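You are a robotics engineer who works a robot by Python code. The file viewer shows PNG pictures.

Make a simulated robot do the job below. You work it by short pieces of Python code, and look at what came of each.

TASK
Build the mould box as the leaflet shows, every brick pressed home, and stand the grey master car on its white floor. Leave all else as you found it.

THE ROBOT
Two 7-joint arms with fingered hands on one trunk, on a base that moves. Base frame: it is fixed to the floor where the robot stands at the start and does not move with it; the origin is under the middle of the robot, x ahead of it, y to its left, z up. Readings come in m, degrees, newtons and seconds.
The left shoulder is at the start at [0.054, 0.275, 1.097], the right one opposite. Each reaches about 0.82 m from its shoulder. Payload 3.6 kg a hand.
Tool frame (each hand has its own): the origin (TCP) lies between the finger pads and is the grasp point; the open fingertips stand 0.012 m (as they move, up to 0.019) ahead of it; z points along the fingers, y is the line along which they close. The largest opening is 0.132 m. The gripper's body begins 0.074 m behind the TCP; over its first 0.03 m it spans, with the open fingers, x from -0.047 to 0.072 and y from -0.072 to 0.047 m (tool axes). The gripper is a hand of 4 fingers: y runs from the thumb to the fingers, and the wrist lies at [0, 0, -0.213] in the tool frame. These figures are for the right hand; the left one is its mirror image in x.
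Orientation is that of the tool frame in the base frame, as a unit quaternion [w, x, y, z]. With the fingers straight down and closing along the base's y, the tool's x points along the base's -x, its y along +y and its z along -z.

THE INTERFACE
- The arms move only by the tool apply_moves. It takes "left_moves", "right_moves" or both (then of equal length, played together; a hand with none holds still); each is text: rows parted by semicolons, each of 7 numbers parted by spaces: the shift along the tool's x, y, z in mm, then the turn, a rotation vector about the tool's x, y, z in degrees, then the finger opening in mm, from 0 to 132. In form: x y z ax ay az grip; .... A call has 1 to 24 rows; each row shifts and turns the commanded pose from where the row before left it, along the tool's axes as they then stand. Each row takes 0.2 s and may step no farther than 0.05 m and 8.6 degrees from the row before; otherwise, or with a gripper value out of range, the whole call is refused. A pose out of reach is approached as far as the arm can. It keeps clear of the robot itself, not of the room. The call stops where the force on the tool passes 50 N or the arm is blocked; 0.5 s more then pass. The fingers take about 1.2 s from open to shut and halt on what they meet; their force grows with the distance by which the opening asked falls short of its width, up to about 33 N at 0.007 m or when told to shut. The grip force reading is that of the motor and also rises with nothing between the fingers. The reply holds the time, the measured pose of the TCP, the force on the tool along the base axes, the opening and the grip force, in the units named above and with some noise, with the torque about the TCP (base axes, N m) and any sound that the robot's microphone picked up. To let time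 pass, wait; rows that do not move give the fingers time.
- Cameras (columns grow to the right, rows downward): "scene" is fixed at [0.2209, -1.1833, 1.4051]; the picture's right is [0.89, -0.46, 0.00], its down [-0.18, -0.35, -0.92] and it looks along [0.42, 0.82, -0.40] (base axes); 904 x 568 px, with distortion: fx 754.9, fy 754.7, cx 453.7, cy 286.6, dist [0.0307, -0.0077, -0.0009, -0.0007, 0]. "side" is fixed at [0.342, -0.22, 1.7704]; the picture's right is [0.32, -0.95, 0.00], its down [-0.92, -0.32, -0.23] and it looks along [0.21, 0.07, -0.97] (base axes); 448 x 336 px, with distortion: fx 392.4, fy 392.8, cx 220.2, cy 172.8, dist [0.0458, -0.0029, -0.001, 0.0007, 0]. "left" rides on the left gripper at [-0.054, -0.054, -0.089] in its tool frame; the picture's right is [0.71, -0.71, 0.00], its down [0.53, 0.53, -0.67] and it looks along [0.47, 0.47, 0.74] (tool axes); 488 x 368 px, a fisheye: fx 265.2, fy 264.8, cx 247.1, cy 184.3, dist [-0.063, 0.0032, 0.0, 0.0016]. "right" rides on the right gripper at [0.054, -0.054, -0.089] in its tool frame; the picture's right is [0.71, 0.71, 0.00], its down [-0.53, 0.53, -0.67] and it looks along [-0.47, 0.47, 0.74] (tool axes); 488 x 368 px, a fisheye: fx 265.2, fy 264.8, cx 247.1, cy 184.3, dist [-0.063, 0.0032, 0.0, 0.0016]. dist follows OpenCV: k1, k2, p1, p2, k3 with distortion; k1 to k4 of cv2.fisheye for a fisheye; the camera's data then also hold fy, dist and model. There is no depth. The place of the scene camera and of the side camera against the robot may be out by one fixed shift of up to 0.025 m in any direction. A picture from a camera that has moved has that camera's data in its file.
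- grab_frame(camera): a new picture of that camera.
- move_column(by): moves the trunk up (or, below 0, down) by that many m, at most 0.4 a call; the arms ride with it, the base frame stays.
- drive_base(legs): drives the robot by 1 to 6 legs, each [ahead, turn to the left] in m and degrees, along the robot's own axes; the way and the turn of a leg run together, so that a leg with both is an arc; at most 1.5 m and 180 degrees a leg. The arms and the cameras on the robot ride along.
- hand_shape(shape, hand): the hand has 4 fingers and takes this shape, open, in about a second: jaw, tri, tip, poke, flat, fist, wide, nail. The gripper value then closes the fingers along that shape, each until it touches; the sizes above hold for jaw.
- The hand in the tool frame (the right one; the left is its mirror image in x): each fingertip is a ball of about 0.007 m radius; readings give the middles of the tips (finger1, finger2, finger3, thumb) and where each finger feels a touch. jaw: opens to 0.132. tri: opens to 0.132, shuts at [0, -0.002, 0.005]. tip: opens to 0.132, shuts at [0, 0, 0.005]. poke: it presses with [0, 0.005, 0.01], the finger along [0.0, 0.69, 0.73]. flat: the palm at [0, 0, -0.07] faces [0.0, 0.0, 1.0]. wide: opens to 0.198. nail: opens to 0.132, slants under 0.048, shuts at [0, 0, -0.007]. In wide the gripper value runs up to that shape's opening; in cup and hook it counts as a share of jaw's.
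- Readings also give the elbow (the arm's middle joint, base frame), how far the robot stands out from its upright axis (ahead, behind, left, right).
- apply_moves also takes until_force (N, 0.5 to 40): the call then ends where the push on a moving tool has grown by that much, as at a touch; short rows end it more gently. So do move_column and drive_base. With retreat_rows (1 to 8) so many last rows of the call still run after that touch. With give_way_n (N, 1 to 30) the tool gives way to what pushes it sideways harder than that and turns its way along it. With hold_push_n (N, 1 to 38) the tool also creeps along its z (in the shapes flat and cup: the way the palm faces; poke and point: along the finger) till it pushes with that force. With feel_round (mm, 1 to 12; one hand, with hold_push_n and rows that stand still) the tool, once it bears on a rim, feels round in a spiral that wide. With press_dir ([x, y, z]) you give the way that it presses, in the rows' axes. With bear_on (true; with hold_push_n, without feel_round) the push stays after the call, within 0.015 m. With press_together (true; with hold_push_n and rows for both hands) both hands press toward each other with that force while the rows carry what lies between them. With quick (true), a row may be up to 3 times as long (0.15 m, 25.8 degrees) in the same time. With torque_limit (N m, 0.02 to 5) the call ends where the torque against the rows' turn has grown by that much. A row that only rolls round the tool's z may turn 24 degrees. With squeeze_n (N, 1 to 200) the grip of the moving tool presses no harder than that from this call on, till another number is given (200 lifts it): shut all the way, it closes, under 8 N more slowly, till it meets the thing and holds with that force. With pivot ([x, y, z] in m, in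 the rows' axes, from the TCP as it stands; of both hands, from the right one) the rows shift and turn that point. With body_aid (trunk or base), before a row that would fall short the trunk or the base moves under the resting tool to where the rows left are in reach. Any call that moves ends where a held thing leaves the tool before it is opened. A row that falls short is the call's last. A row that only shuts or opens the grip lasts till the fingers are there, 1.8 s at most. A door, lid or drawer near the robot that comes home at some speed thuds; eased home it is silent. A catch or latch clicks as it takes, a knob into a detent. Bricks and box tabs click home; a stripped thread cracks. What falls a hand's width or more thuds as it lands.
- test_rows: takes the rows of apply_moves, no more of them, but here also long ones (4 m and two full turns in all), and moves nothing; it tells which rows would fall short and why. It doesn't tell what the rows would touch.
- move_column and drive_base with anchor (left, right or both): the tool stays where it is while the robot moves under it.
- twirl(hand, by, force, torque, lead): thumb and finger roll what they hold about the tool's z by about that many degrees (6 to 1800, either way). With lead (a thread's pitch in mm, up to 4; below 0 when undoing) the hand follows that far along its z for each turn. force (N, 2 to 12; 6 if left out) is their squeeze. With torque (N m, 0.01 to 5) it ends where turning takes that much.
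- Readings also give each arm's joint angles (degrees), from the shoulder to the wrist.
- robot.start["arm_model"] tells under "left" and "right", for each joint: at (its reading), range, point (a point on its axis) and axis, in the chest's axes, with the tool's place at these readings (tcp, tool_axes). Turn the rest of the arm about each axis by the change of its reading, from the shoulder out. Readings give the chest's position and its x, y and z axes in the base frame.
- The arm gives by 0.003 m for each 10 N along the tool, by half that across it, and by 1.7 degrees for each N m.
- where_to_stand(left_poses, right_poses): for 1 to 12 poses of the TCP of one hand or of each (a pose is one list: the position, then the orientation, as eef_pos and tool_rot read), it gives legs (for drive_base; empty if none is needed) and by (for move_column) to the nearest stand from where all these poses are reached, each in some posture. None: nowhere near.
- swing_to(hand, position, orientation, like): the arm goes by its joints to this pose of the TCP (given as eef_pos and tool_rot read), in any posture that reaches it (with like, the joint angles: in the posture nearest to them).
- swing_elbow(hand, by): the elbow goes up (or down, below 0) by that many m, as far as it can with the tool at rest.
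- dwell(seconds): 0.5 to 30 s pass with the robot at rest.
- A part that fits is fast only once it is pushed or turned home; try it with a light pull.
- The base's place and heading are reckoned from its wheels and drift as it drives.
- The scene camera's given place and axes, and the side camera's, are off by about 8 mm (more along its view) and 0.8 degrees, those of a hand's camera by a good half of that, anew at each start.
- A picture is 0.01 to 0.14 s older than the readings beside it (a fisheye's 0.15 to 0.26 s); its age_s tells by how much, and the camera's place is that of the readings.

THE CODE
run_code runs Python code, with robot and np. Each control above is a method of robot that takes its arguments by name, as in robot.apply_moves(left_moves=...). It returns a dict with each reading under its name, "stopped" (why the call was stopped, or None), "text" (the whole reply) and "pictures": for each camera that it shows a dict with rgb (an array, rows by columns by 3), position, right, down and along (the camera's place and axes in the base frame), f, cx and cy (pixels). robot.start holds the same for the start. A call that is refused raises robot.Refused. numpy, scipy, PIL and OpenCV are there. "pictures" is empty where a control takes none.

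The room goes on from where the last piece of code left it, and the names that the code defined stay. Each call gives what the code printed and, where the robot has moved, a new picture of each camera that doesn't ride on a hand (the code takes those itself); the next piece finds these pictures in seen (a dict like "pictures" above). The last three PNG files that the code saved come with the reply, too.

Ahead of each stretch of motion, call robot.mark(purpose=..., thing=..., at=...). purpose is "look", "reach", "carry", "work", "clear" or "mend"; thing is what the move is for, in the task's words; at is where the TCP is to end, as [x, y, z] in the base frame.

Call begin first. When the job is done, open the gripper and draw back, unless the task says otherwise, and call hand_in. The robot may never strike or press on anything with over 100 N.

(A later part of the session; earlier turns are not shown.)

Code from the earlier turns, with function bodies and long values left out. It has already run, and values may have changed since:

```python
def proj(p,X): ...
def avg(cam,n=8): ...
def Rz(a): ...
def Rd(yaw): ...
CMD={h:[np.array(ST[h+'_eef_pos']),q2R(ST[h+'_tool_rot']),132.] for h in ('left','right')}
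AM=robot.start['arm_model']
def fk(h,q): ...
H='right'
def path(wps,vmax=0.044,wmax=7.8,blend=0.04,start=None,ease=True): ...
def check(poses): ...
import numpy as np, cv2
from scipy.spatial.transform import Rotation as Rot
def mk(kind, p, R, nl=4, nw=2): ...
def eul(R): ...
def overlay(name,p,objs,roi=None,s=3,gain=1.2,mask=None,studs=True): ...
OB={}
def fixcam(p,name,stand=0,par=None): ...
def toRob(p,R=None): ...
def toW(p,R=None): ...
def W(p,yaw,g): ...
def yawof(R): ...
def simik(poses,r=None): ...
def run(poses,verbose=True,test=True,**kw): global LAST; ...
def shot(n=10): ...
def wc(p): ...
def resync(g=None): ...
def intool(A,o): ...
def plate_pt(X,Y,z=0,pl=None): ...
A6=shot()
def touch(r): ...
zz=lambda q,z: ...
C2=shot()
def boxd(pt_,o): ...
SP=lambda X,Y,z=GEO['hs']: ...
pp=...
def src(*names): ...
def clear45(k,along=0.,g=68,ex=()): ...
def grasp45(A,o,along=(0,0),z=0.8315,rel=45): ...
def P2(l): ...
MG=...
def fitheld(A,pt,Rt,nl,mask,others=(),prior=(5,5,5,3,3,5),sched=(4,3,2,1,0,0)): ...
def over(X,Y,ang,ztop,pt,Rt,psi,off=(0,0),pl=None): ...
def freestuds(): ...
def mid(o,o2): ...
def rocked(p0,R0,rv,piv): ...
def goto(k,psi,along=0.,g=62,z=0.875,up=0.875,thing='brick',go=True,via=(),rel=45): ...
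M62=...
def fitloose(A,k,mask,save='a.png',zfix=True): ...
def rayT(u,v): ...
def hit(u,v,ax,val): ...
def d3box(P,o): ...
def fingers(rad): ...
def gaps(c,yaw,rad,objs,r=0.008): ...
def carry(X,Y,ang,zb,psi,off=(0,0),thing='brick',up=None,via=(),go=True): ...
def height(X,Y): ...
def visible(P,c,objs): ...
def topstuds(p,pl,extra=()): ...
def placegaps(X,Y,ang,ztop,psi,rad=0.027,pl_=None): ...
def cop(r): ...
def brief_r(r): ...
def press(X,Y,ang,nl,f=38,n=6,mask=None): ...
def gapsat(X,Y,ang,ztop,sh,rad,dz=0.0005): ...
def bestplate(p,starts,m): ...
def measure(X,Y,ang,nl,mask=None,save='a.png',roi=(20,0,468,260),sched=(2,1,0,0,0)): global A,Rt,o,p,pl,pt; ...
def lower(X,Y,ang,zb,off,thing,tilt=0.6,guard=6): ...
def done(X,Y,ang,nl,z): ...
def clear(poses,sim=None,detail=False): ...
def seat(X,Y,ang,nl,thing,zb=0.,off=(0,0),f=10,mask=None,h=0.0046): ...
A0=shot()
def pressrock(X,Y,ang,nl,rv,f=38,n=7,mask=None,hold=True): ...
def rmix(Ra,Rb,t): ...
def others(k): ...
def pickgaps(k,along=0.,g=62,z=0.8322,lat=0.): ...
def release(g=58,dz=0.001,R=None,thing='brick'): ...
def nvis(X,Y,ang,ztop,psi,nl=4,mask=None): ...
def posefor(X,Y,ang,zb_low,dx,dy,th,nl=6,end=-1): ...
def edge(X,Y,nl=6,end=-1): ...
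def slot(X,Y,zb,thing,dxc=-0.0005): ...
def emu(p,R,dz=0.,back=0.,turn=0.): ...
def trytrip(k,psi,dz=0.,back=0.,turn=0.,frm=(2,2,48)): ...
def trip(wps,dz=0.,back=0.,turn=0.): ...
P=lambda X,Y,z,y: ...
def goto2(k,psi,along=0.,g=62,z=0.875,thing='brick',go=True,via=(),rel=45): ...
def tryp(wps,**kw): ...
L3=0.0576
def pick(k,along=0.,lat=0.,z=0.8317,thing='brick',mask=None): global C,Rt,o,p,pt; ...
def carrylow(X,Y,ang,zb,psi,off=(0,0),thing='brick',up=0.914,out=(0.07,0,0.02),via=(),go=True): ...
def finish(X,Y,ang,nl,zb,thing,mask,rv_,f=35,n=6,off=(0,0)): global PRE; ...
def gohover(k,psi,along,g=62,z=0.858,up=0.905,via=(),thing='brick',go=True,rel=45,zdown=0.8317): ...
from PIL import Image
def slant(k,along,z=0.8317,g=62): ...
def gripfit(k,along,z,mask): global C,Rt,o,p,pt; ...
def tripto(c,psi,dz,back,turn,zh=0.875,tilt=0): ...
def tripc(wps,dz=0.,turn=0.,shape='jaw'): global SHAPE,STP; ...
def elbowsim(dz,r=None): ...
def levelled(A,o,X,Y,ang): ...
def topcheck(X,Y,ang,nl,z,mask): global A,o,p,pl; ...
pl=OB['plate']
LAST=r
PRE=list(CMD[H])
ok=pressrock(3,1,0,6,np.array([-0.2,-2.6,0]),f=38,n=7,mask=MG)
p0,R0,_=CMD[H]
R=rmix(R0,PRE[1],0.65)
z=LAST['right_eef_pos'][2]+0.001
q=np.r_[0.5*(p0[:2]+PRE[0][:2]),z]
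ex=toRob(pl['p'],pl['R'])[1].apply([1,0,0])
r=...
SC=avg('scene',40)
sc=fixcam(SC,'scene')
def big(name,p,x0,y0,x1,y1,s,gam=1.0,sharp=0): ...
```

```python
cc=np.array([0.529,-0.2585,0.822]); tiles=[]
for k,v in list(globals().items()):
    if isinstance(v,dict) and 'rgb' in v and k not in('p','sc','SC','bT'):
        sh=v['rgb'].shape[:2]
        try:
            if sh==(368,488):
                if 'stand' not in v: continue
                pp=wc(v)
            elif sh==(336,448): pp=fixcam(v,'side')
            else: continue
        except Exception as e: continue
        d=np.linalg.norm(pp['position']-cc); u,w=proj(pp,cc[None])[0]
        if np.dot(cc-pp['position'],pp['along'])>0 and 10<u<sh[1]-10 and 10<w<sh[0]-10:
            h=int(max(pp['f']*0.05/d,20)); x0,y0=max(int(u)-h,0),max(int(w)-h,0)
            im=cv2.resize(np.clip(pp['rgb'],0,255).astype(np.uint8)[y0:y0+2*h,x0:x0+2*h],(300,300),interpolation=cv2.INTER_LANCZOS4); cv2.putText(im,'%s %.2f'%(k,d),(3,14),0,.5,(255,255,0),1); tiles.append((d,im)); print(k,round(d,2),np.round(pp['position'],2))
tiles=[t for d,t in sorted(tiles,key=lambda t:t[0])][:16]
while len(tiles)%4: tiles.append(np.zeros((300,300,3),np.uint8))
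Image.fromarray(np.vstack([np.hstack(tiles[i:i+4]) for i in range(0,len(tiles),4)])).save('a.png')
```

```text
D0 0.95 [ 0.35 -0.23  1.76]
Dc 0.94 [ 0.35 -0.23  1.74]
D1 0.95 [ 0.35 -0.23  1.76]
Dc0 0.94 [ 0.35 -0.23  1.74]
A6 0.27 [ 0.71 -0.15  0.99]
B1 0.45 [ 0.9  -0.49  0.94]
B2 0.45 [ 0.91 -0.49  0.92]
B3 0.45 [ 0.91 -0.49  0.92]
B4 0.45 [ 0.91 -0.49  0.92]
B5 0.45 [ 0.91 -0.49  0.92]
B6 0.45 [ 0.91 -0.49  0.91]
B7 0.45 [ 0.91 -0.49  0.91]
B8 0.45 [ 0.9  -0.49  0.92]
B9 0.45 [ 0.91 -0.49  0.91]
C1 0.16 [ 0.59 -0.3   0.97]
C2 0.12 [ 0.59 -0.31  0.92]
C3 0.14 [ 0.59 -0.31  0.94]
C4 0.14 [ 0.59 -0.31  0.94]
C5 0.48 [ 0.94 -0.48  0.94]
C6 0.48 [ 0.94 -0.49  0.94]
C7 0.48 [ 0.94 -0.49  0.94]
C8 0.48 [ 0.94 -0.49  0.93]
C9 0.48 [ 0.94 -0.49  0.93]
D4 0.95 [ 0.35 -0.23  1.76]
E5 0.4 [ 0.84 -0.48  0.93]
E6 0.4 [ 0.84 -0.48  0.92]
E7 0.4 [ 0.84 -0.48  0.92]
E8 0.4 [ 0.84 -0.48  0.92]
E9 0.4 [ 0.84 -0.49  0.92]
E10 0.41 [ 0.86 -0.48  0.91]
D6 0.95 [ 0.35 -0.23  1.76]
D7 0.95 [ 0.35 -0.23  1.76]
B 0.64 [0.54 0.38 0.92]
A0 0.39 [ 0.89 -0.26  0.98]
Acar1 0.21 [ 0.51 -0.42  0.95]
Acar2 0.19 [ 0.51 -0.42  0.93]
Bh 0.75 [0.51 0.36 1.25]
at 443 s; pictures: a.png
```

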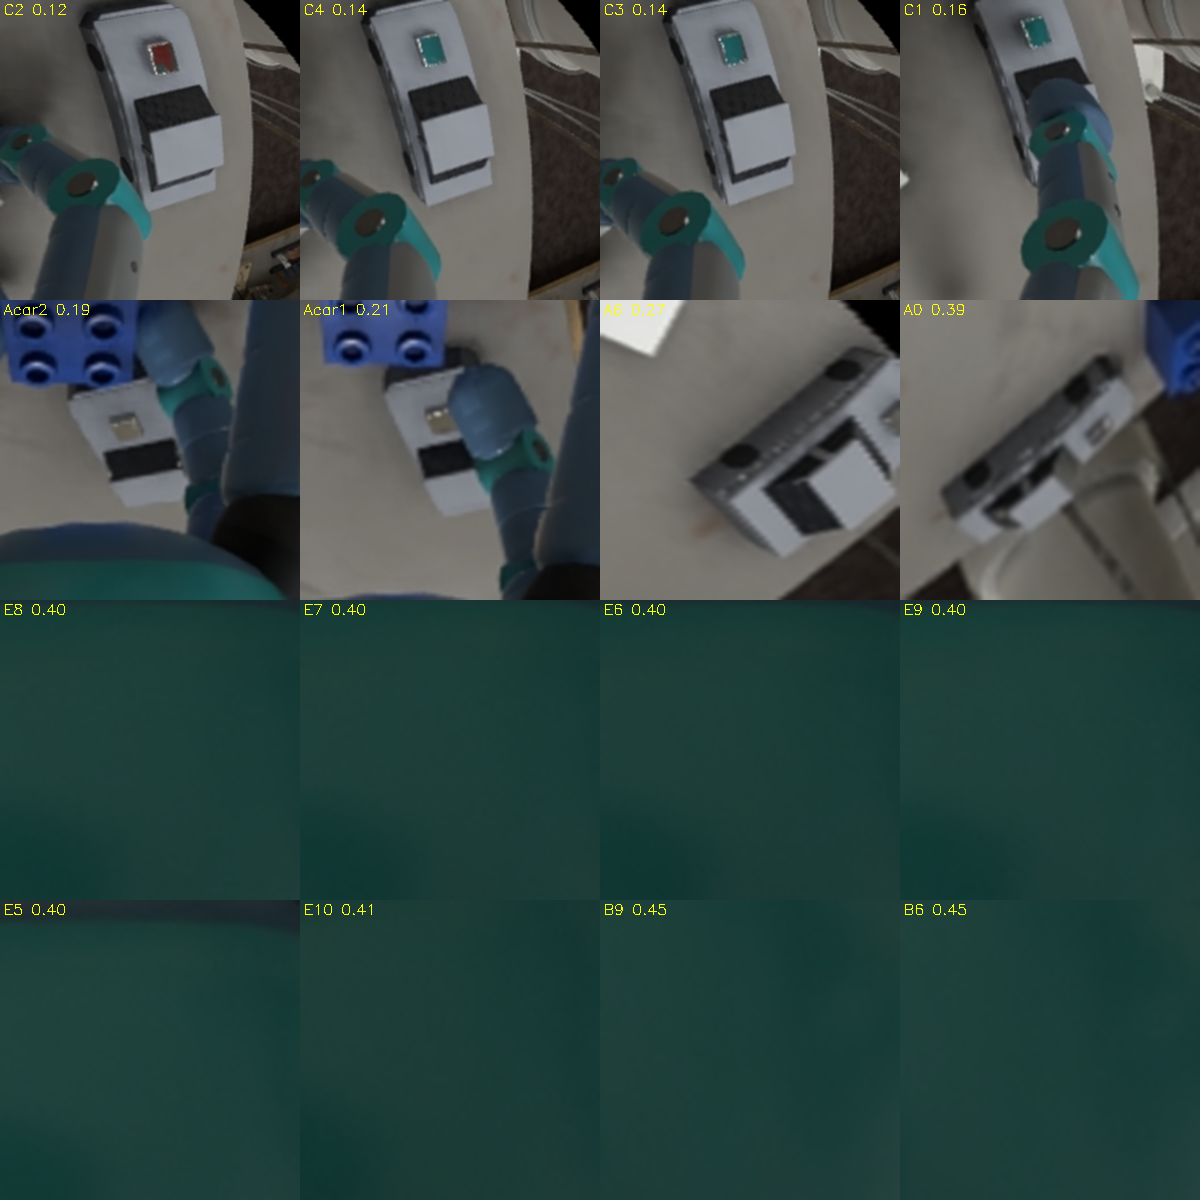

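```python
def carcrop(v,name,s,h=None,gam=0.7):
    pp=wc(v); d=np.linalg.norm(pp['position']-cc); u,w=proj(pp,cc[None])[0]; h=h or int(pp['f']*0.048/d); x0,y0=max(int(u)-h,0),max(int(w)-h,0)
    big(name,pp,x0,y0,min(x0+2*h,488),min(y0+2*h,368),s,gam,0.6); print(name,x0,y0,s); return pp
pC2=carcrop(C2,'a.png',5); pA6=carcrop(A6,'b.png',11); pA0=carcrop(A0,'c.png',15)
```

```text
a.png 307 0 5
b.png 430 31 11
c.png 417 196 15
at 443 s; pictures: a.png, b.png, c.png
```

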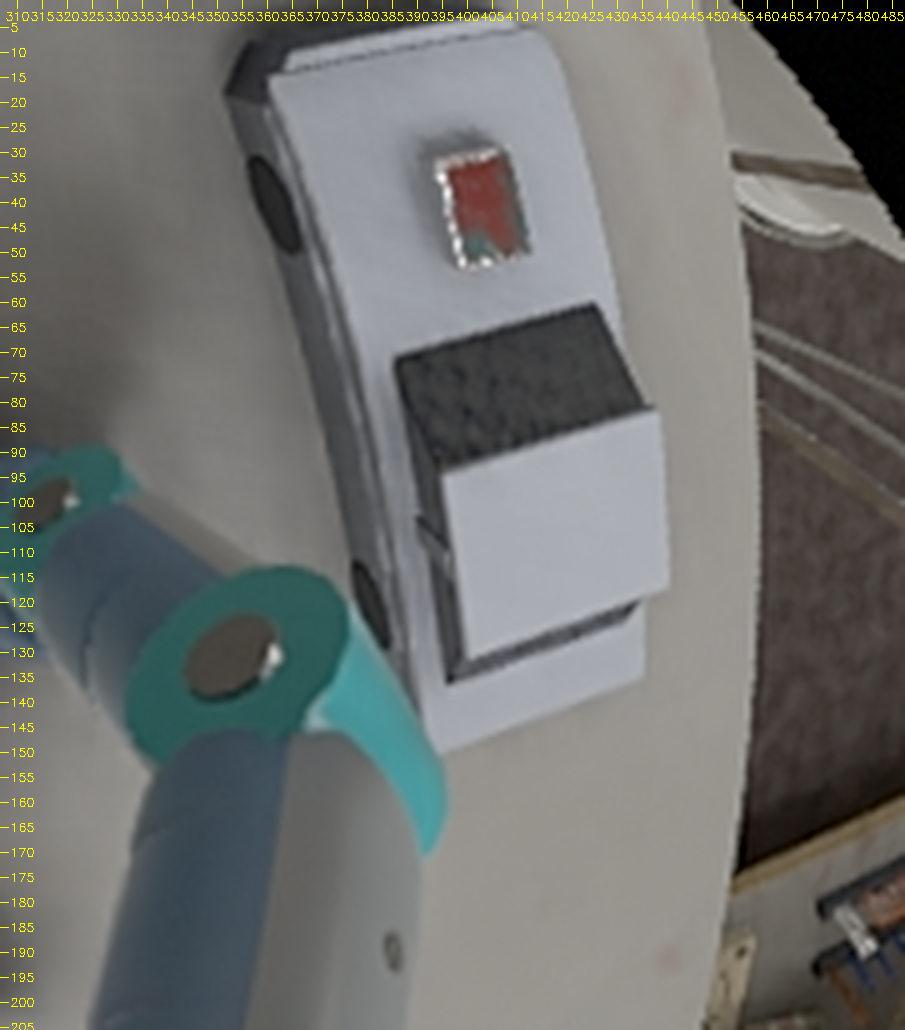

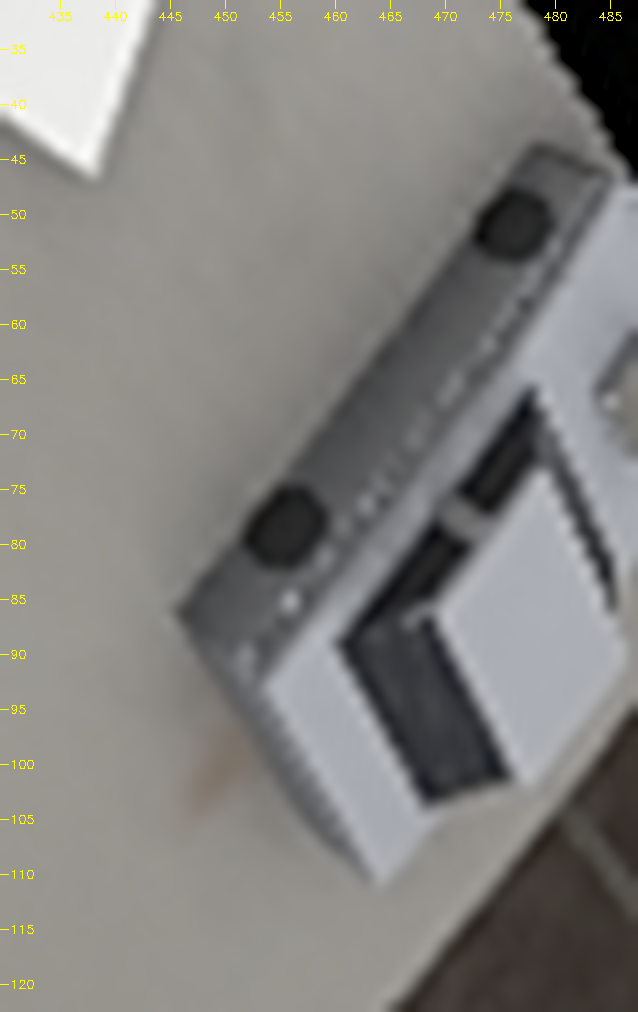

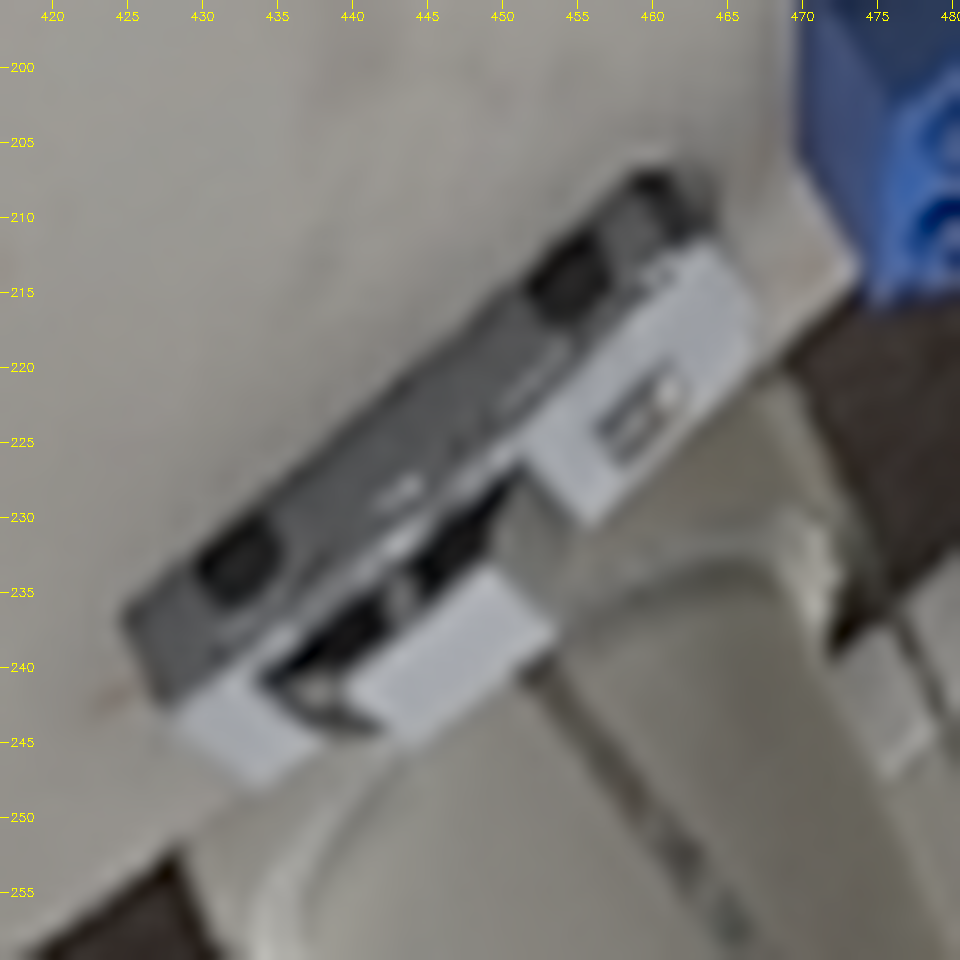

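```python
from scipy.optimize import least_squares
def carpts(m):
    return dict(rfl=[m['rf'],m['rw'],m['rz']],rfr=[m['rf'],-m['rw'],m['rz']],rrl=[m['rr'],m['rw'],m['rz']],rrr=[m['rr'],-m['rw'],m['rz']],
      wl=[m['cf'],m['cw'],m['hz']],wr=[m['cf'],-m['cw'],m['hz']],bl=[m['cr'],m['cw'],m['hz']],br=[m['cr'],-m['cw'],m['hz']],
      dl=[-m['L'],m['dw'],m['hz']],dr=[-m['L'],-m['dw'],m['hz']],hl=[m['hf'],m['dw'],m['hz2']],
      fwl=[m['a'],m['bw'],m['wz']],rwl=[-m['b'],m['bw'],m['wz']],fwr=[m['a'],-m['bw'],m['wz']],rwr=[-m['b'],-m['bw'],m['wz']],brl=[-m['L'],m['bw'],m['bz']],bfl=[m['hf'],m['bw'],m['bz']])
views=[(pC2,307,0,5,dict(rfl=(443,473),rfr=(657,408),rrl=(467,660),rrr=(668,588),wl=(395,357),wr=(598,303),bl=(447,685),dr=(645,677),hl=(270,76),fwl=(274,205),rwl=(370,605),bfl=(226,95))),
 (pA6,430,31,11,dict(rfl=(545,465),rrl=(433,615),rrr=(525,788),rfr=(628,650),wl=(532,385),bl=(335,645),br=(428,808),dl=(265,688),dr=(380,888),brl=(175,612),bfl=(535,145),hl=(615,178),fwl=(513,225),rwl=(286,527))),
 (pA0,417,196,15,dict(rfl=(493,563),rfr=(558,632),rrl=(343,690),rrr=(408,748),wl=(520,462),wr=(590,528),bl=(255,682),dl=(170,712),dr=(257,788),fwl=(568,275),rwl=(238,562),brl=(120,618))),
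 (sc,322,354,18,dict(rfr=(345,338),rfl=(605,248),rrl=(510,165),rrr=(243,258),wr=(400,452),wl=(645,372),fwr=(437,635),rwr=(208,420)))]
m0=dict(rf=0,rr=-20,rw=10,rz=22,cf=6,cr=-27,cw=11,hz=14,dw=13,hf=33,hz2=13,a=22,b=22,bw=15,wz=5,bz=2); keys=list(m0)
def carW(x,loc): return Rz(x[2]).apply(np.array(loc,float)*1e-3)+[x[0],x[1],0.8112]
def res(x):
    m=dict(zip(keys,x[3:3+len(keys)]),L=36); Pn=carpts(m); out=[]
    for i,(pp,x0,y0,s,ob) in enumerate(views):
        sh=x[3+len(keys)+3*i:][:3]*1e-3
        uv=proj(pp,carW(x,[Pn[k] for k in ob])+sh); t=(np.array(list(ob.values()))+.5)/s-.5+[x0,y0]; out+=list(((uv-t)/(0.5)).ravel())+list(sh/0.002)
    return np.array(out)
x0_=np.r_[0.529,-0.2585,-84,[m0[k] for k in keys],np.zeros(12)]; so=least_squares(res,x0_,loss='soft_l1',x_scale=np.r_[.001,.001,1,np.ones(len(keys)+12)]); xc=so.x
CM=dict(zip(keys,xc[3:3+len(keys)]),L=36); print(np.round(xc[:3],4),{k:round(v,1) for k,v in CM.items()},np.round(xc[-12:].reshape(4,3),1),np.sqrt(np.mean(so.fun**2)))
```

```text
[  0.5302  -0.2581 -83.9446] {'rf': np.float64(-0.6), 'rr': np.float64(-19.5), 'rw': np.float64(12.1), 'rz': np.float64(21.1), 'cf': np.float64(6.8), 'cr': np.float64(-27.6), 'cw': np.float64(11.4), 'hz': np.float64(13.8), 'dw': np.float64(14.2), 'hf': np.float64(30.0), 'hz2': np.float64(9.4), 'a': np.float64(19.4), 'b': np.float64(22.6), 'bw': np.float64(15.1), 'wz': np.float64(4.5), 'bz': np.float64(1.4), 'L': 36} [[ 1.1 -0.5 -0.8]
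 [ 0.4 -0.   0.6]
 [-0.3  0.3  0.8]
 [-1.3  0.2 -0.6]] 1.0367003742675653
at 443 s; pictures: none, as the robot has not moved
```

```python
cab=carW(xc,[[-10.2,0,20.5]])[0]; print(cab); cyaw=xc[2]
p0,R0,g0=CMD[H]; first=(p0+[0,0,0.018],R0,58)
def tocar(psi,zh=0.862):
    return [first]+path([(zz(p0,0.912),Rd(yawof(R0)),58),W([0.70,-0.35,0.90],(psi+227)/2,58),W([0.60,-0.275,zh+0.006],psi,58),W(zz(cab,zh),psi,58)],start=first,blend=0.02,vmax=0.042)
for psi in (231,141):
    ps=tocar(psi); pd=ps+[W(zz(cab,0.8364),psi,58)]; print(psi,len(ps),check(pd)[:200])
    for e in (0,-0.1,-0.15,-0.2):
        r2,el=elbowsim(e) if e else (LAST,0); sim=simik(pd,r2); Q2=np.array([s[0] for s in sim]); print('  ',e,np.round(r2['right_joint angles']),np.round(Q2[-1]),np.round(sim[-1][2][3],3),'min|J6|',np.abs(Q2[:,5]).min().round(),round(sim[-1][1],4))
print(robot.start.keys()); print(AM['right']['range'])
```

```text
[ 0.5291 -0.248   0.8317]
231 12 every row is in reach
   0 [ -57.   71.  -18.   71.  -55.   22. -125.] [  10.   69.  -95.  119.    6.  -50. -149.] [ 0.737 -0.274  1.256] min|J6| 2.0 0.0
   -0.1 [ -52.   38.   32.   71. -112.   58. -118.] [ -39.   45.  -27.  118. -161.   61.  -29.] [ 0.627 -0.466  1.212] min|J6| 60.0 0.005
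   -0.15 [ -44.   28.   49.   71. -127.   71. -126.] [ -39.   45.  -27.  118. -161.   61.  -29.] [ 0.627 -0.466  1.212] min|J6| 61.0 0.005
   -0.2 [ -31.   20.   70.   72. -145.   82. -138.] [ -39.   45.  -27.  118. -161.   61.  -29.] [ 0.627 -0.466  1.212] min|J6| 61.0 0.005
141 16 every row is in reach
   0 [ -57.   71.  -18.   71.  -55.   22. -125.] [ -9.  67. -72. 119.  11. -52. -76.] [ 0.725 -0.338  1.248] min|J6| 1.0 0.0
   -0.1 [ -52.   38.   32.   71. -112.   58. -118.] [ -39.   45.  -27.  118. -161.   61.   61.] [ 0.627 -0.466  1.212] min|J6| 60.0 0.005
   -0.15 [ -44.   28.   49.   71. -127.   71. -126.] [ -39.   45.  -27.  118. -161.   61.   61.] [ 0.627 -0.466  1.212] min|J6| 61.0 0.005
   -0.2 [ -31.   20.   70.   72. -145.   82. -138.] [ -39.   45.  -27.  118. -161.   61.   61.] [ 0.627 -0.466  1.212] min|J6| 61.0 0.005
dict_keys(['stopped', 'text', 'time', 'left_eef_pos', 'left_tool_rot', 'left_wrist_force', 'left_wrist_torque', 'left_opening', 'left_grip_force', 'left_shape', 'left_fingertips', 'left_joint angles', 'left_elbow', 'right_eef_pos', 'right_tool_rot', 'right_wrist_force', 'right_wrist_torque', 'right_opening', 'right_grip_force', 'right_shape', 'right_fingertips', 'right_joint angles', 'right_elbow', 'trunk travel left (down, up)', 'robot x, y, heading', 'stands out', 'chest position', 'chest axes', 'pictures', 'arm_model'])
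[[-66.0, 170.0], [-23.0, 147.0], [-147.0, 147.0], [2.0, 144.0], [-164.0, 164.0], [-115.0, 115.0], [-172.0, 172.0]]
at 443 s; pictures: scene, side
```

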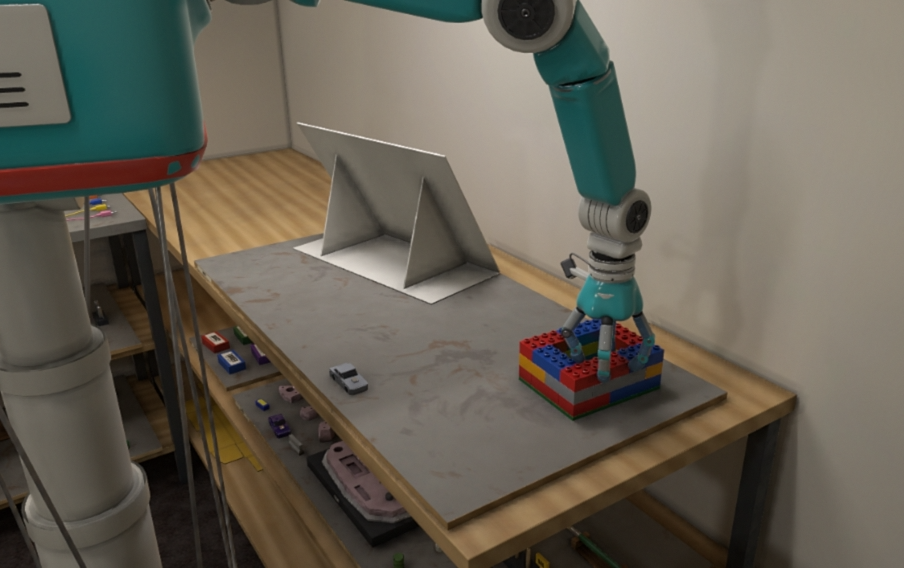

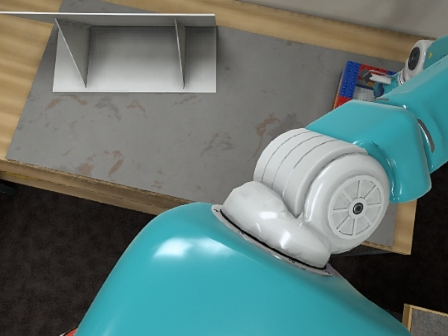

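```python
ctr=plate_pt(5,4,0)
for psi,ps2 in ((231,137.6),(141,227.6),(141,47.6)):
    ps=tocar(psi); pd=ps+[W(zz(cab,0.8364),psi,58)]
    back=path([W(zz(cab,0.848),psi,0),W([0.69,-0.36,0.85],(psi*0.3+ps2*0.7),0),W([0.70,-0.375,0.915],ps2,0),W(zz(ctr,0.915),ps2,0),W(zz(ctr,0.873),ps2,0)],start=pd[-1],blend=0.02,vmax=0.042)
    Q=np.array([s[0] for s in simik(pd+back)]); print(psi,ps2,len(pd),len(back),check(pd+back)[:150],'max step',np.abs(np.diff(Q,axis=0)).max(0).round())
    if psi==231: print(np.round(Q).astype(int))
    else: print(np.round(Q[-1]))
```

```text
231 137.6 13 18 every row is in reach max step [24.  8. 29. 10. 17. 10. 14.]
[[ -61   73  -16   74  -54   22 -124]
 [ -63   76  -16   77  -48   21 -127]
 [ -62   82  -23   87  -48   12 -120]
 [ -53   90  -39   95  -50    2 -111]
 [ -29   96  -67  103  -39   -8 -115]
 [ -12   96  -84  110  -22  -14 -129]
 [  -3   94  -91  114  -11  -21 -139]
 [   3   90  -94  118   -4  -27 -145]
 [   6   86  -96  120    1  -34 -148]
 [   9   81  -96  122    4  -41 -150]
 [  10   75  -95  124    6  -49 -149]
 [  10   72  -95  125    6  -52 -149]
 [  10   69  -95  119    6  -50 -149]
 [   9   71  -94  121    6  -50 -148]
 [   6   74  -92  121    5  -47 -141]
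 [   2   77  -90  119    4  -43 -135]
 [  -1   79  -87  118    2  -39 -128]
 [  -5   81  -85  116    1  -35 -121]
 [  -9   83  -82  113    0  -30 -114]
 [ -12   84  -78  110   -1  -26 -106]
 [ -17   85  -75  107   -2  -22  -99]
 [ -21   85  -71  104   -2  -18  -92]
 [ -25   87  -66  105   -2  -16  -86]
 [ -31   90  -61  108   -2  -16  -79]
 [ -37   92  -55  110   -2  -15  -71]
 [ -45   95  -48  111   -4  -13  -63]
 [ -48   95  -44  104   -6   -5  -60]
 [ -50   93  -42   95   -7    3  -60]
 [ -48   91  -43   85   -8   11  -61]
 [ -41   87  -48   76  -11   16  -59]
 [ -36   83  -52   72  -13   16  -58]]
141 227.6 17 17 every row is in reach max step [30.  9. 40. 11. 18. 15. 16.]
[ -51.   72.  -19.   71.  -63.   26. -115.]
141 47.6 17 18 every row is in reach max step [15.  6. 17.  9. 12.  9. 12.]
[-24.  86. -72.  72.  18.  17.   8.]
at 443 s; pictures: scene, side
```

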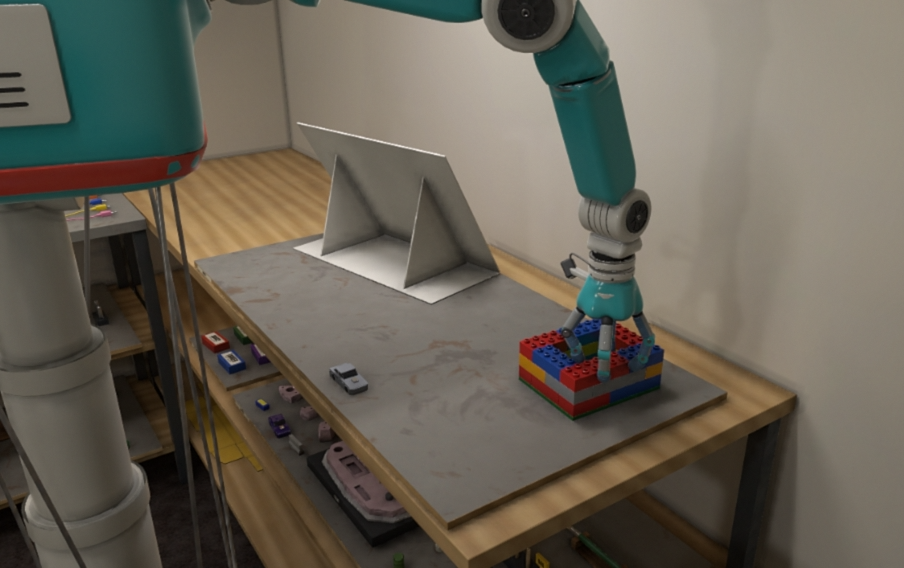

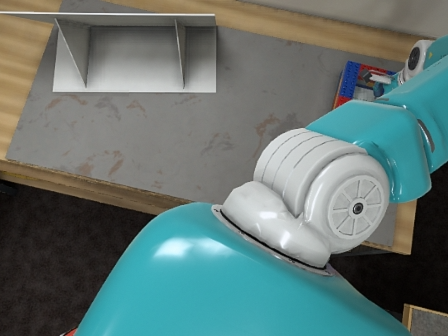

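```python
ch=(np.array(LAST['chest position']),np.array(LAST['chest axes']).T)
def ikfree(p_,R_,q0,iters=80):
    cp,cR=ch; pt_=cR.T@(np.array(p_)-cp); Rt_=cR.T@R_.as_matrix(); qq=np.array(q0,float)
    for _ in range(iters):
        tp,tR,pts,axs=fk('right',qq); e=np.r_[pt_-tp,0.3*Rot.from_matrix(Rt_@tR.T).as_rotvec()]
        J=np.vstack([np.cross(axs,tp-pts).T,0.3*axs.T])
        if np.linalg.norm(e)<5e-5: break
        dq=np.degrees(J.T@np.linalg.solve(J@J.T+1e-4*np.eye(6),e)); qq+=dq*min(1,10/np.abs(dq).max())
    return qq,J,(cR@pts.T).T+cp
def selfmotion(p_,R_,q0,n=14,st=8):
    qq,J,pts=ikfree(p_,R_,q0); out=[]; nv0=None
    for i in range(n):
        out.append((np.round(qq,1).tolist(),np.round(pts[3],2).tolist())); nv=np.linalg.svd(J)[2][-1]
        nv=nv*np.sign(nv[1]) if nv0 is None else nv*np.sign(nv@nv0); nv0=nv; qq,J,pts=ikfree(p_,R_,qq+st*nv)
    return out
for z,tilt in ((0.8364,0),(0.858,0),(0.8364,3)):
    p_,R_,_=W(zz(cab,z),141,0); R_=Rot.from_rotvec([0,tilt,0],degrees=True)*R_; print(z,tilt)
    for x in selfmotion(p_,R_,[-60,-10,20,120,-160,66,11],9,14): print('   ',x)
```

```text
0.8364 0
    ([-46.1, -4.1, 9.7, 117.4, -171.1, 74.7, 5.4], [0.39, -0.47, 1.15])
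    ([-47.0, 4.1, 3.7, 117.3, -168.9, 73.2, 14.5], [0.42, -0.49, 1.16])
    ([-47.2, 12.4, -2.1, 117.3, -166.9, 71.3, 23.7], [0.46, -0.5, 1.17])
    ([-46.5, 20.8, -7.9, 117.3, -165.3, 69.1, 32.9], [0.5, -0.5, 1.18])
    ([-45.0, 28.9, -13.8, 117.4, -164.0, 66.8, 42.1], [0.55, -0.5, 1.19])
    ([-42.7, 36.7, -20.0, 117.6, -163.2, 64.3, 51.3], [0.58, -0.49, 1.2])
    ([-39.5, 43.9, -26.7, 117.8, -162.9, 61.9, 60.4], [0.62, -0.47, 1.21])
    ([-35.4, 50.4, -33.9, 118.0, -163.1, 59.6, 69.2], [0.65, -0.45, 1.22])
    ([-30.5, 56.0, -41.7, 118.3, -163.8, 57.4, 77.7], [0.67, -0.43, 1.23])
0.858 0
    ([-47.5, -4.0, 9.6, 122.2, -170.7, 78.2, 5.8], [0.38, -0.47, 1.16])
    ([-48.5, 4.4, 3.9, 122.1, -168.4, 76.6, 14.9], [0.42, -0.49, 1.17])
    ([-48.7, 12.9, -1.6, 122.1, -166.3, 74.6, 24.1], [0.46, -0.5, 1.17])
    ([-48.1, 21.4, -7.0, 122.1, -164.6, 72.3, 33.3], [0.51, -0.51, 1.19])
    ([-46.7, 29.7, -12.6, 122.2, -163.3, 69.8, 42.5], [0.55, -0.51, 1.2])
    ([-44.5, 37.7, -18.5, 122.4, -162.5, 67.2, 51.7], [0.59, -0.49, 1.21])
    ([-41.4, 45.2, -24.9, 122.6, -162.2, 64.6, 60.7], [0.62, -0.48, 1.22])
    ([-37.4, 52.0, -32.0, 122.8, -162.4, 62.1, 69.5], [0.65, -0.46, 1.23])
    ([-32.5, 57.9, -39.6, 123.1, -163.1, 59.8, 77.9], [0.68, -0.43, 1.24])
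0.8364 3
    ([-45.3, -2.3, 10.6, 116.7, -166.8, 76.7, 5.0], [0.4, -0.47, 1.15])
    ([-46.4, 5.9, 4.6, 116.6, -164.2, 74.5, 13.8], [0.43, -0.49, 1.16])
    ([-46.6, 14.2, -1.3, 116.6, -161.9, 71.9, 22.8], [0.47, -0.5, 1.17])
    ([-46.0, 22.5, -7.1, 116.6, -160.1, 69.0, 31.7], [0.52, -0.5, 1.18])
    ([-44.6, 30.6, -13.1, 116.7, -158.7, 65.9, 40.7], [0.56, -0.5, 1.19])
    ([-42.4, 38.4, -19.4, 116.9, -158.0, 62.7, 49.6], [0.59, -0.49, 1.2])
    ([-39.3, 45.6, -26.1, 117.1, -157.8, 59.6, 58.4], [0.63, -0.47, 1.21])
    ([-35.3, 52.0, -33.4, 117.3, -158.3, 56.6, 67.1], [0.66, -0.45, 1.22])
    ([-30.4, 57.5, -41.2, 117.6, -159.4, 54.0, 75.5], [0.68, -0.42, 1.23])
at 443 s; pictures: none, as the robot has not moved
```

```python
p0,R0,g0=CMD[H]; Rl=Rd(yawof(R0))
robot.mark(purpose='clear',thing='red 2x6 brick',at=list(map(float,zz(p0,0.912))))
r=run([(zz(p0,0.892),R0,58),(zz(p0,0.905),Rl,58),(zz(p0,0.912),Rl,58)],verbose=False); print(r['short'],r['right_eef_pos'],r['right_wrist_force'],touch(r),r['right_joint angles'])
robot.mark(purpose='reach',thing='grey master car',at=list(map(float,toRob(zz(cab,0.8364)))))
r=robot.swing_elbow(hand='right',by=-0.12); LAST=r; print(r['stopped'],r['right_eef_pos'],r['right_joint angles'],r['right_elbow']); print(resync(58))
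Fb=shot(); p=wc(Fb); b=dict(pl,p=zz(pl['p'],0.8165)); pl,inf=bestplate(p,[b]+[dict(b,p=b['p']+d) for d in ([0,0,-.002],[0,0,.002],[.002,0,0],[-.002,0,0],[0,.002,0],[0,-.002,0])],M62); print(pl['p'],eul(pl['R']),inf['n'],inf['med']); overlay('a.png',p,[],s=2)
def Wt(c,psi,g,tilt=0):
    p_,R_,_=W(c,psi,g); return (p_,Rot.from_rotvec([0,tilt,0],degrees=True)*R_,g)
for psi in (231,141):
    for tilt in (0,2):
        pd=path([W([0.70,-0.35,0.90],(psi+227)/2,58),Wt([0.60,-0.275,0.868],psi,58,tilt),Wt(zz(cab,0.862),psi,58,tilt)],blend=0.02,vmax=0.042)+[Wt(zz(cab,z_),psi,58,tilt) for z_ in (0.85,0.8364)]
        print(psi,tilt,len(pd),check(pd)[:160],np.round(simik(pd)[-1][0]))
```

```text
False [0.8363, -0.4705, 0.912] [0.3, 0.8, -0.2] [] [-64.4, 73.7, -11.8, 75.5, -51.8, 24.2, -126.5]
None [0.836, -0.471, 0.9117] [-55.1, 37.3, 36.4, 75.9, -110.6, 63.8, -118.0] [0.5885, -0.5303, 1.2636]
0.00034718724002750037
[ 0.8377 -0.431   0.8164] [-0.0189 -0.3252  2.593 ] 22 0.16220240717735035
231 0 13 every row is in reach [ -38.   46.  -28.  117. -161.   61.  -29.]
231 2 13 every row is in reach [ -45.   27.  -11.  117. -161.   67.  -52.]
141 0 16 every row is in reach [ -38.   46.  -28.  117. -161.   61.   61.]
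141 2 16 every row is in reach [ -45.   27.  -11.  117. -161.   67.   37.]
at 446 s; pictures: scene, side, a.png
```

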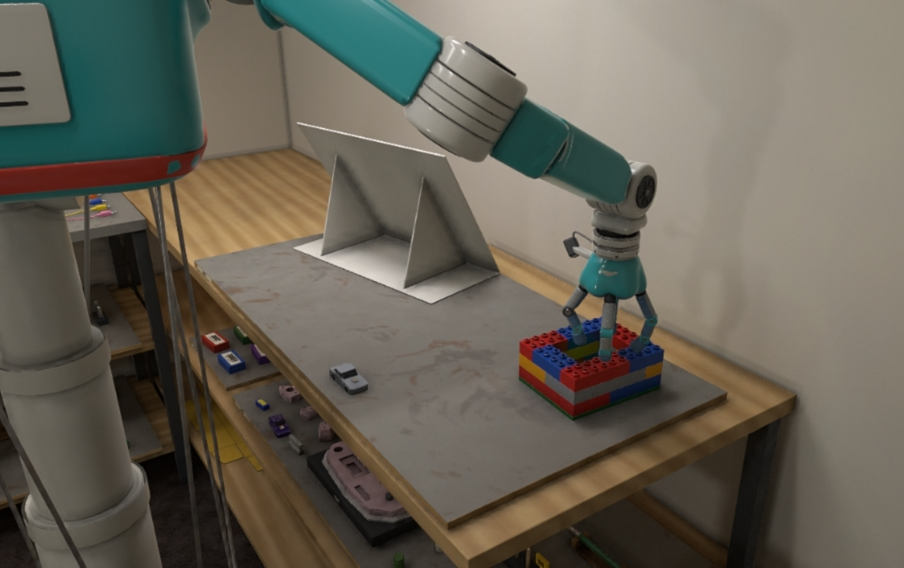

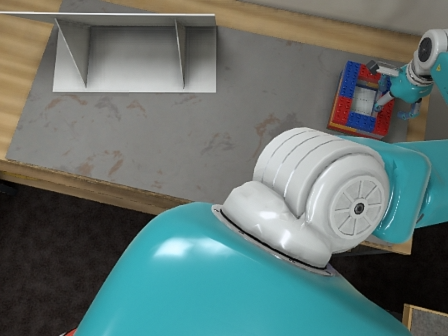

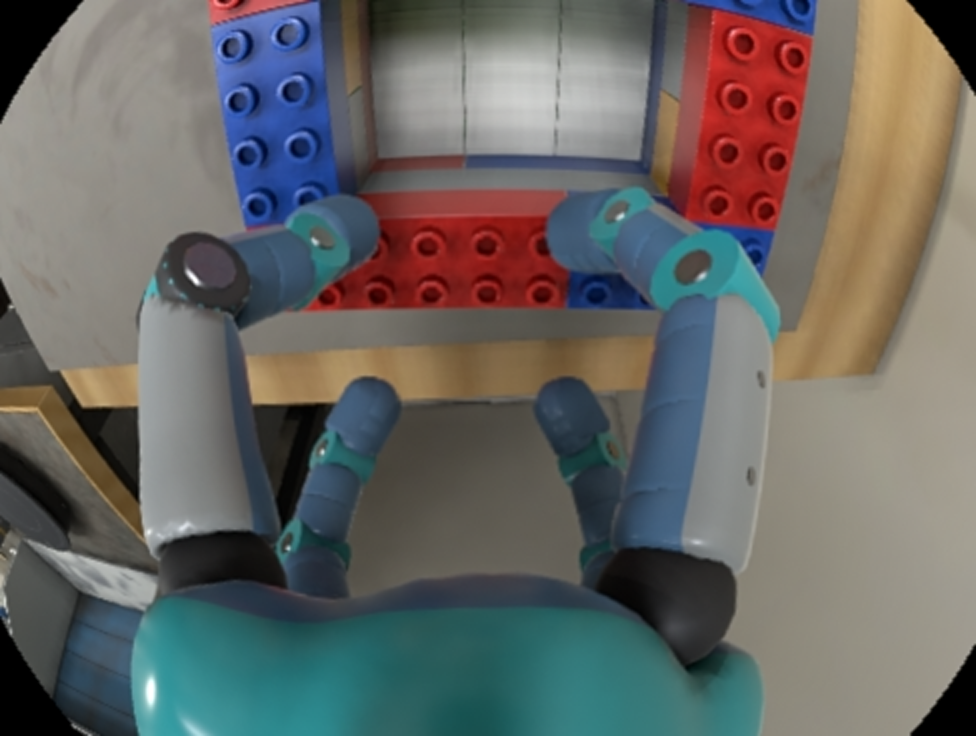

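```python
OB['plate']=mk('plate',zz(pl['p'],0.8168),Rz(eul(pl['R'])[2]),10,8); psi=231
ps=path([W([0.70,-0.35,0.902],229,58),Wt([0.60,-0.275,0.868],psi,58,1.5),Wt(zz(cab,0.861),psi,58,1.5)],blend=0.02,vmax=0.042)
print([np.round(toW(x[0]),3).tolist() for x in ps])
r=run(ps); print(r['short'],r['right_fingertips'])
A=shot(12); p=wc(A)
def drawcar(name,p,x,roi=(150,40,340,240),s=5,extra=None):
    im=big(None,p,*roi,s,0.75,0.4); Pn=carpts(CM); 
    for a,b in (('rfl','rfr'),('rfr','rrr'),('rrr','rrl'),('rrl','rfl'),('wl','wr'),('bl','br'),('dl','dr'),('rfl','wl'),('rfr','wr'),('rrl','bl'),('rrr','br'),('dl','hl')):
        L=np.linspace(Pn[a],Pn[b],10); Pw=carW(x,L) if extra is None else extra(L)
        for u,v in proj(p,Pw): cv2.circle(im,(int((u-roi[0]+.5)*s),int((v-roi[1]+.5)*s)),1,(255,0,255),-1)
    Image.fromarray(im).save(name)
drawcar('a.png',p,xc)
```

```text
[[0.813, -0.464, 0.91], [0.787, -0.438, 0.908], [0.759, -0.41, 0.906], [0.732, -0.382, 0.904], [0.704, -0.355, 0.902], [0.676, -0.332, 0.894], [0.646, -0.309, 0.883], [0.615, -0.287, 0.873], [0.582, -0.268, 0.866], [0.547, -0.255, 0.863], [0.529, -0.248, 0.861]]
{'stopped': None, 'time': 448.5, 'right_eef_pos': [0.5362, -0.2455, 0.8627], 'right_tool_rot': [-0.003, 0.899, 0.437, -0.012], 'right_wrist_force': [-0.2, 0.6, 0.5], 'right_wrist_torque': [-0.01, -0.01, 0.0], 'right_opening': 0.0579, 'right_grip_force': 0.1, 'right_joint angles': [-48.8, 12.2, 0.0, 123.2, -164.4, 76.5, -67.8], 'right_elbow': [0.4594, -0.5052, 1.1728], 'robot x, y, heading': [0.1717, -0.2509, 81.8]}
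["right joints allow a turn about the tool's z of: [240.0, -170.0]", 'stops so far: 1']
False [[0.0348, -0.0003, 0.0051], [0.0002, 0.0358, 0.005], [-0.0356, 0.0001, 0.0046], [0.0004, -0.035, 0.0048]]
at 449 s; pictures: scene, side, a.png
```

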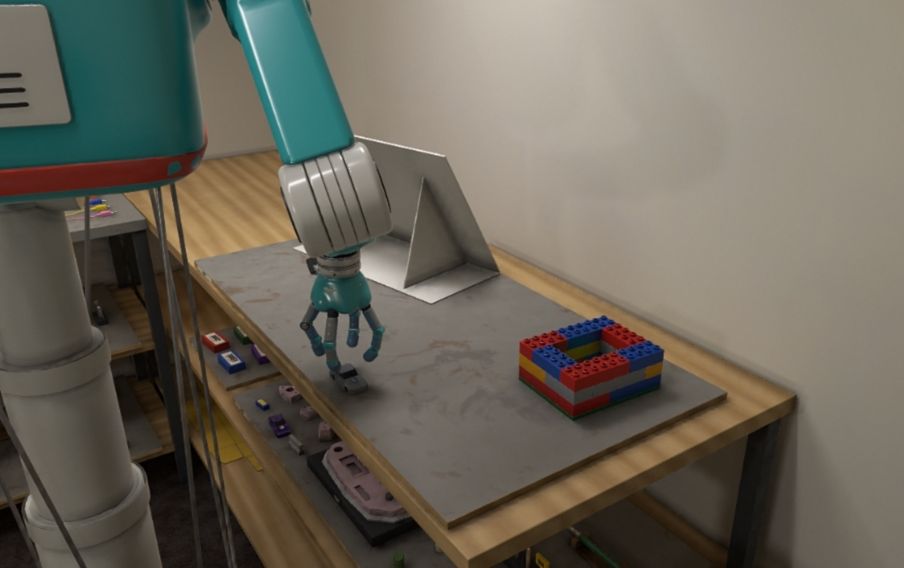

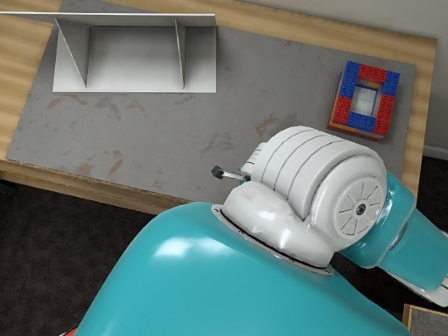

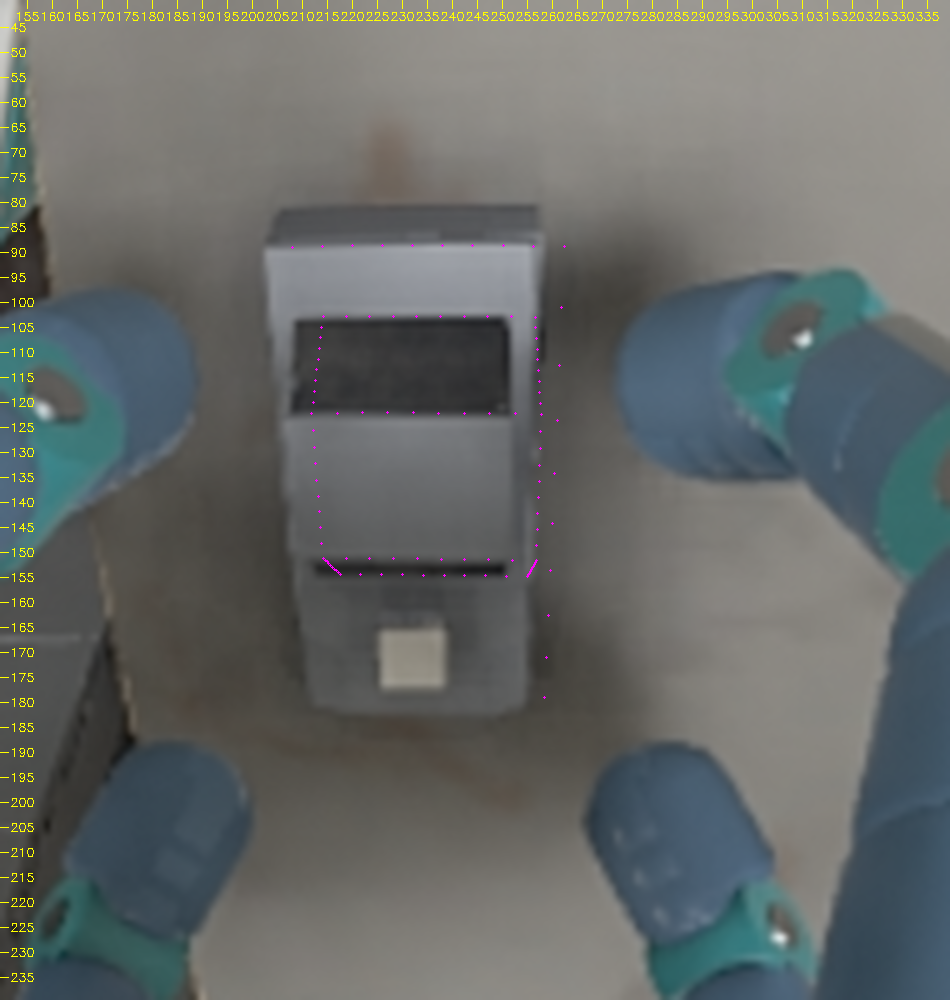

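```python
def carfit(p,ob,x,roi=(150,40),s=5,free=(0,1,2,3),prior=None):
    """x: pos(3), yaw, roll, pitch (world)"""
    Pn=carpts(CM); L=np.array([Pn[k] for k in ob])*1e-3; t=(np.array(list(ob.values()))+.5)/s-.5+np.array(roi); x=np.array(x,float); free=list(free)
    def full(y): z=x.copy(); z[free]=y; return z
    def f(y):
        z=full(y); r_=((proj(p,carR(z).apply(L)+z[:3])-t)/0.4).ravel()
        return r_ if prior is None else np.r_[r_,(y-x[free])/np.array(prior)]
    so=least_squares(f,x[free],x_scale=np.array([.001,.001,.001,1,1,1])[free]); return full(so.x),np.sqrt(np.mean(so.fun**2))*0.4
carR=lambda z: Rot.from_euler('ZYX',[z[3],z[5],z[4]],degrees=True)
ob=dict(dr=(265,247),dl=(545,245),br=(294,319),bl=(509,317),rrr=(283,416),rrl=(513,414),rfr=(297,561),rfl=(513,561),wr=(314,576),wl=(505,577))
x1,e=carfit(p,ob,[xc[0],xc[1],0.8112,xc[2],0,0]); print(x1,e)
x2,e=carfit(p,ob,[xc[0],xc[1],0.8112,xc[2],0,0],free=(0,1,3)); print(x2,e)
xk=0.5*(x1+x2); drawcar('a.png',p,None,extra=lambda L:carR(xk).apply(L*1e-3)+xk[:3])
oc=dict(p=carR(xk).apply([-0.0102,0,CM['rz']*1e-3])+xk[:3],R=carR(xk)); pt,Rt=intool(A,oc); print(pt*1e3,eul(Rt),A['tcp'],CMD[H][0])
q,Rq=grasp45(A,oc,(0,0),0.8362); print(q,yawof(Rq))
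```

```text
[  0.5274  -0.2576   0.8129 -84.0928   0.       0.    ] 0.3690881775262005
[  0.5274  -0.2586   0.8112 -84.0906   0.       0.    ] 0.48727361182342455
[-0.8422 -2.9165 28.1874] [-178.5915   -0.027   135.1378] [ 0.5362 -0.2455  0.8627] [ 0.5363 -0.2447  0.861 ]
[ 0.5327 -0.2439  0.8362] -128.39767036953478
at 449 s; pictures: a.png
```

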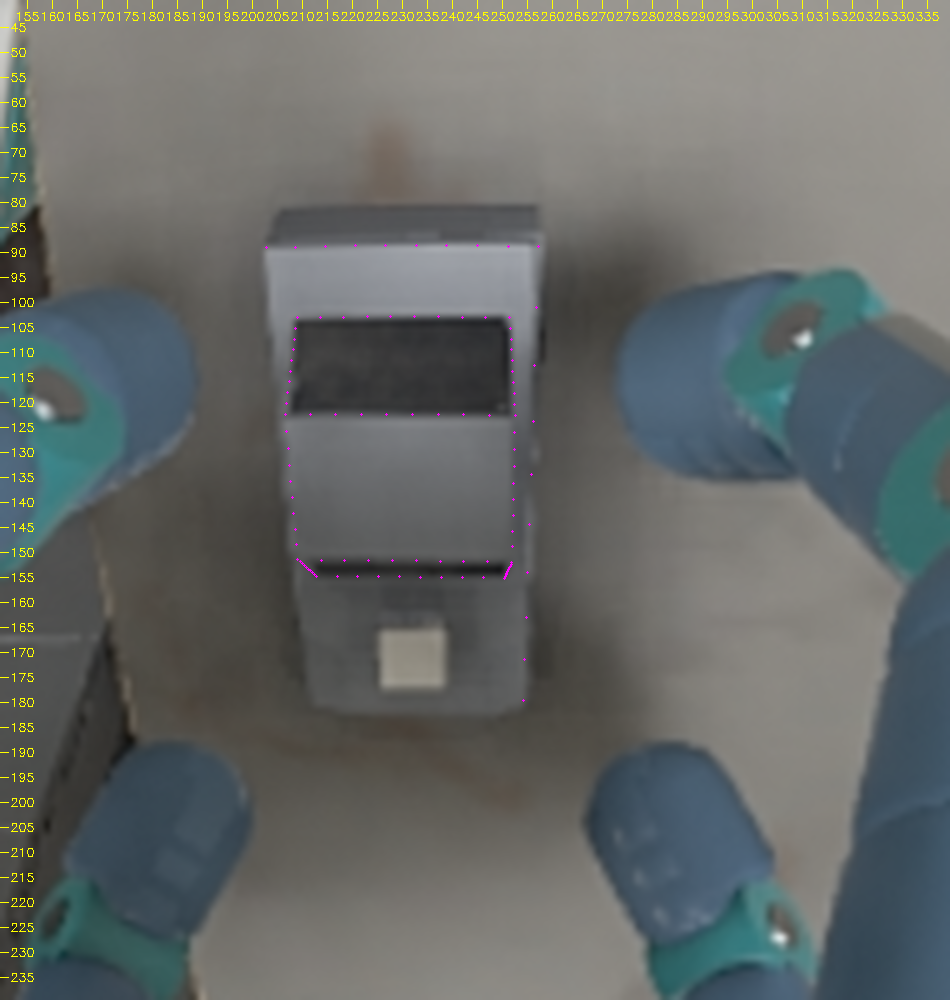

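```python
Rq=Rot.from_rotvec([0,2,0],degrees=True)*Rd(yawof(Rq)); q[2]=0.8358
ps=[(zz(q,z_),Rq,g) for z_,g in ((0.856,52),(0.846,48),(0.838,47),(0.8358,47))]; print(check(ps))
robot.mark(purpose='reach',thing='grey master car',at=list(map(float,q)))
r=run(ps,verbose=False); print(r['short'],r['right_eef_pos'],r['right_wrist_force'],r['right_opening'],r['right_fingertips'],touch(r),r['right_joint angles'])
B=shot(8); p=wc(B); drawcar('b.png',p,None,extra=lambda L:carR(xk).apply(L*1e-3)+xk[:3]); print(intool(B,oc)[0]*1e3)
```

```text
every row is in reach
False [0.5333, -0.2443, 0.8388] [0.5, -0.4, 3.6] 0.0468 [[0.0294, -0.0005, 0.0045], [0.0007, 0.0293, 0.005], [-0.03, 0.0002, 0.005], [0.0015, -0.0305, 0.0047]] ['right_touch: [[0.0292, -0.0038, 0.0115], [-0.0027, 0.0289, 0.0116], -, -]'] [-47.2, 14.3, -2.7, 118.0, -164.3, 72.0, -65.3]
[0.5789 1.0387 3.9541]
at 450 s; pictures: scene, side, b.png
```

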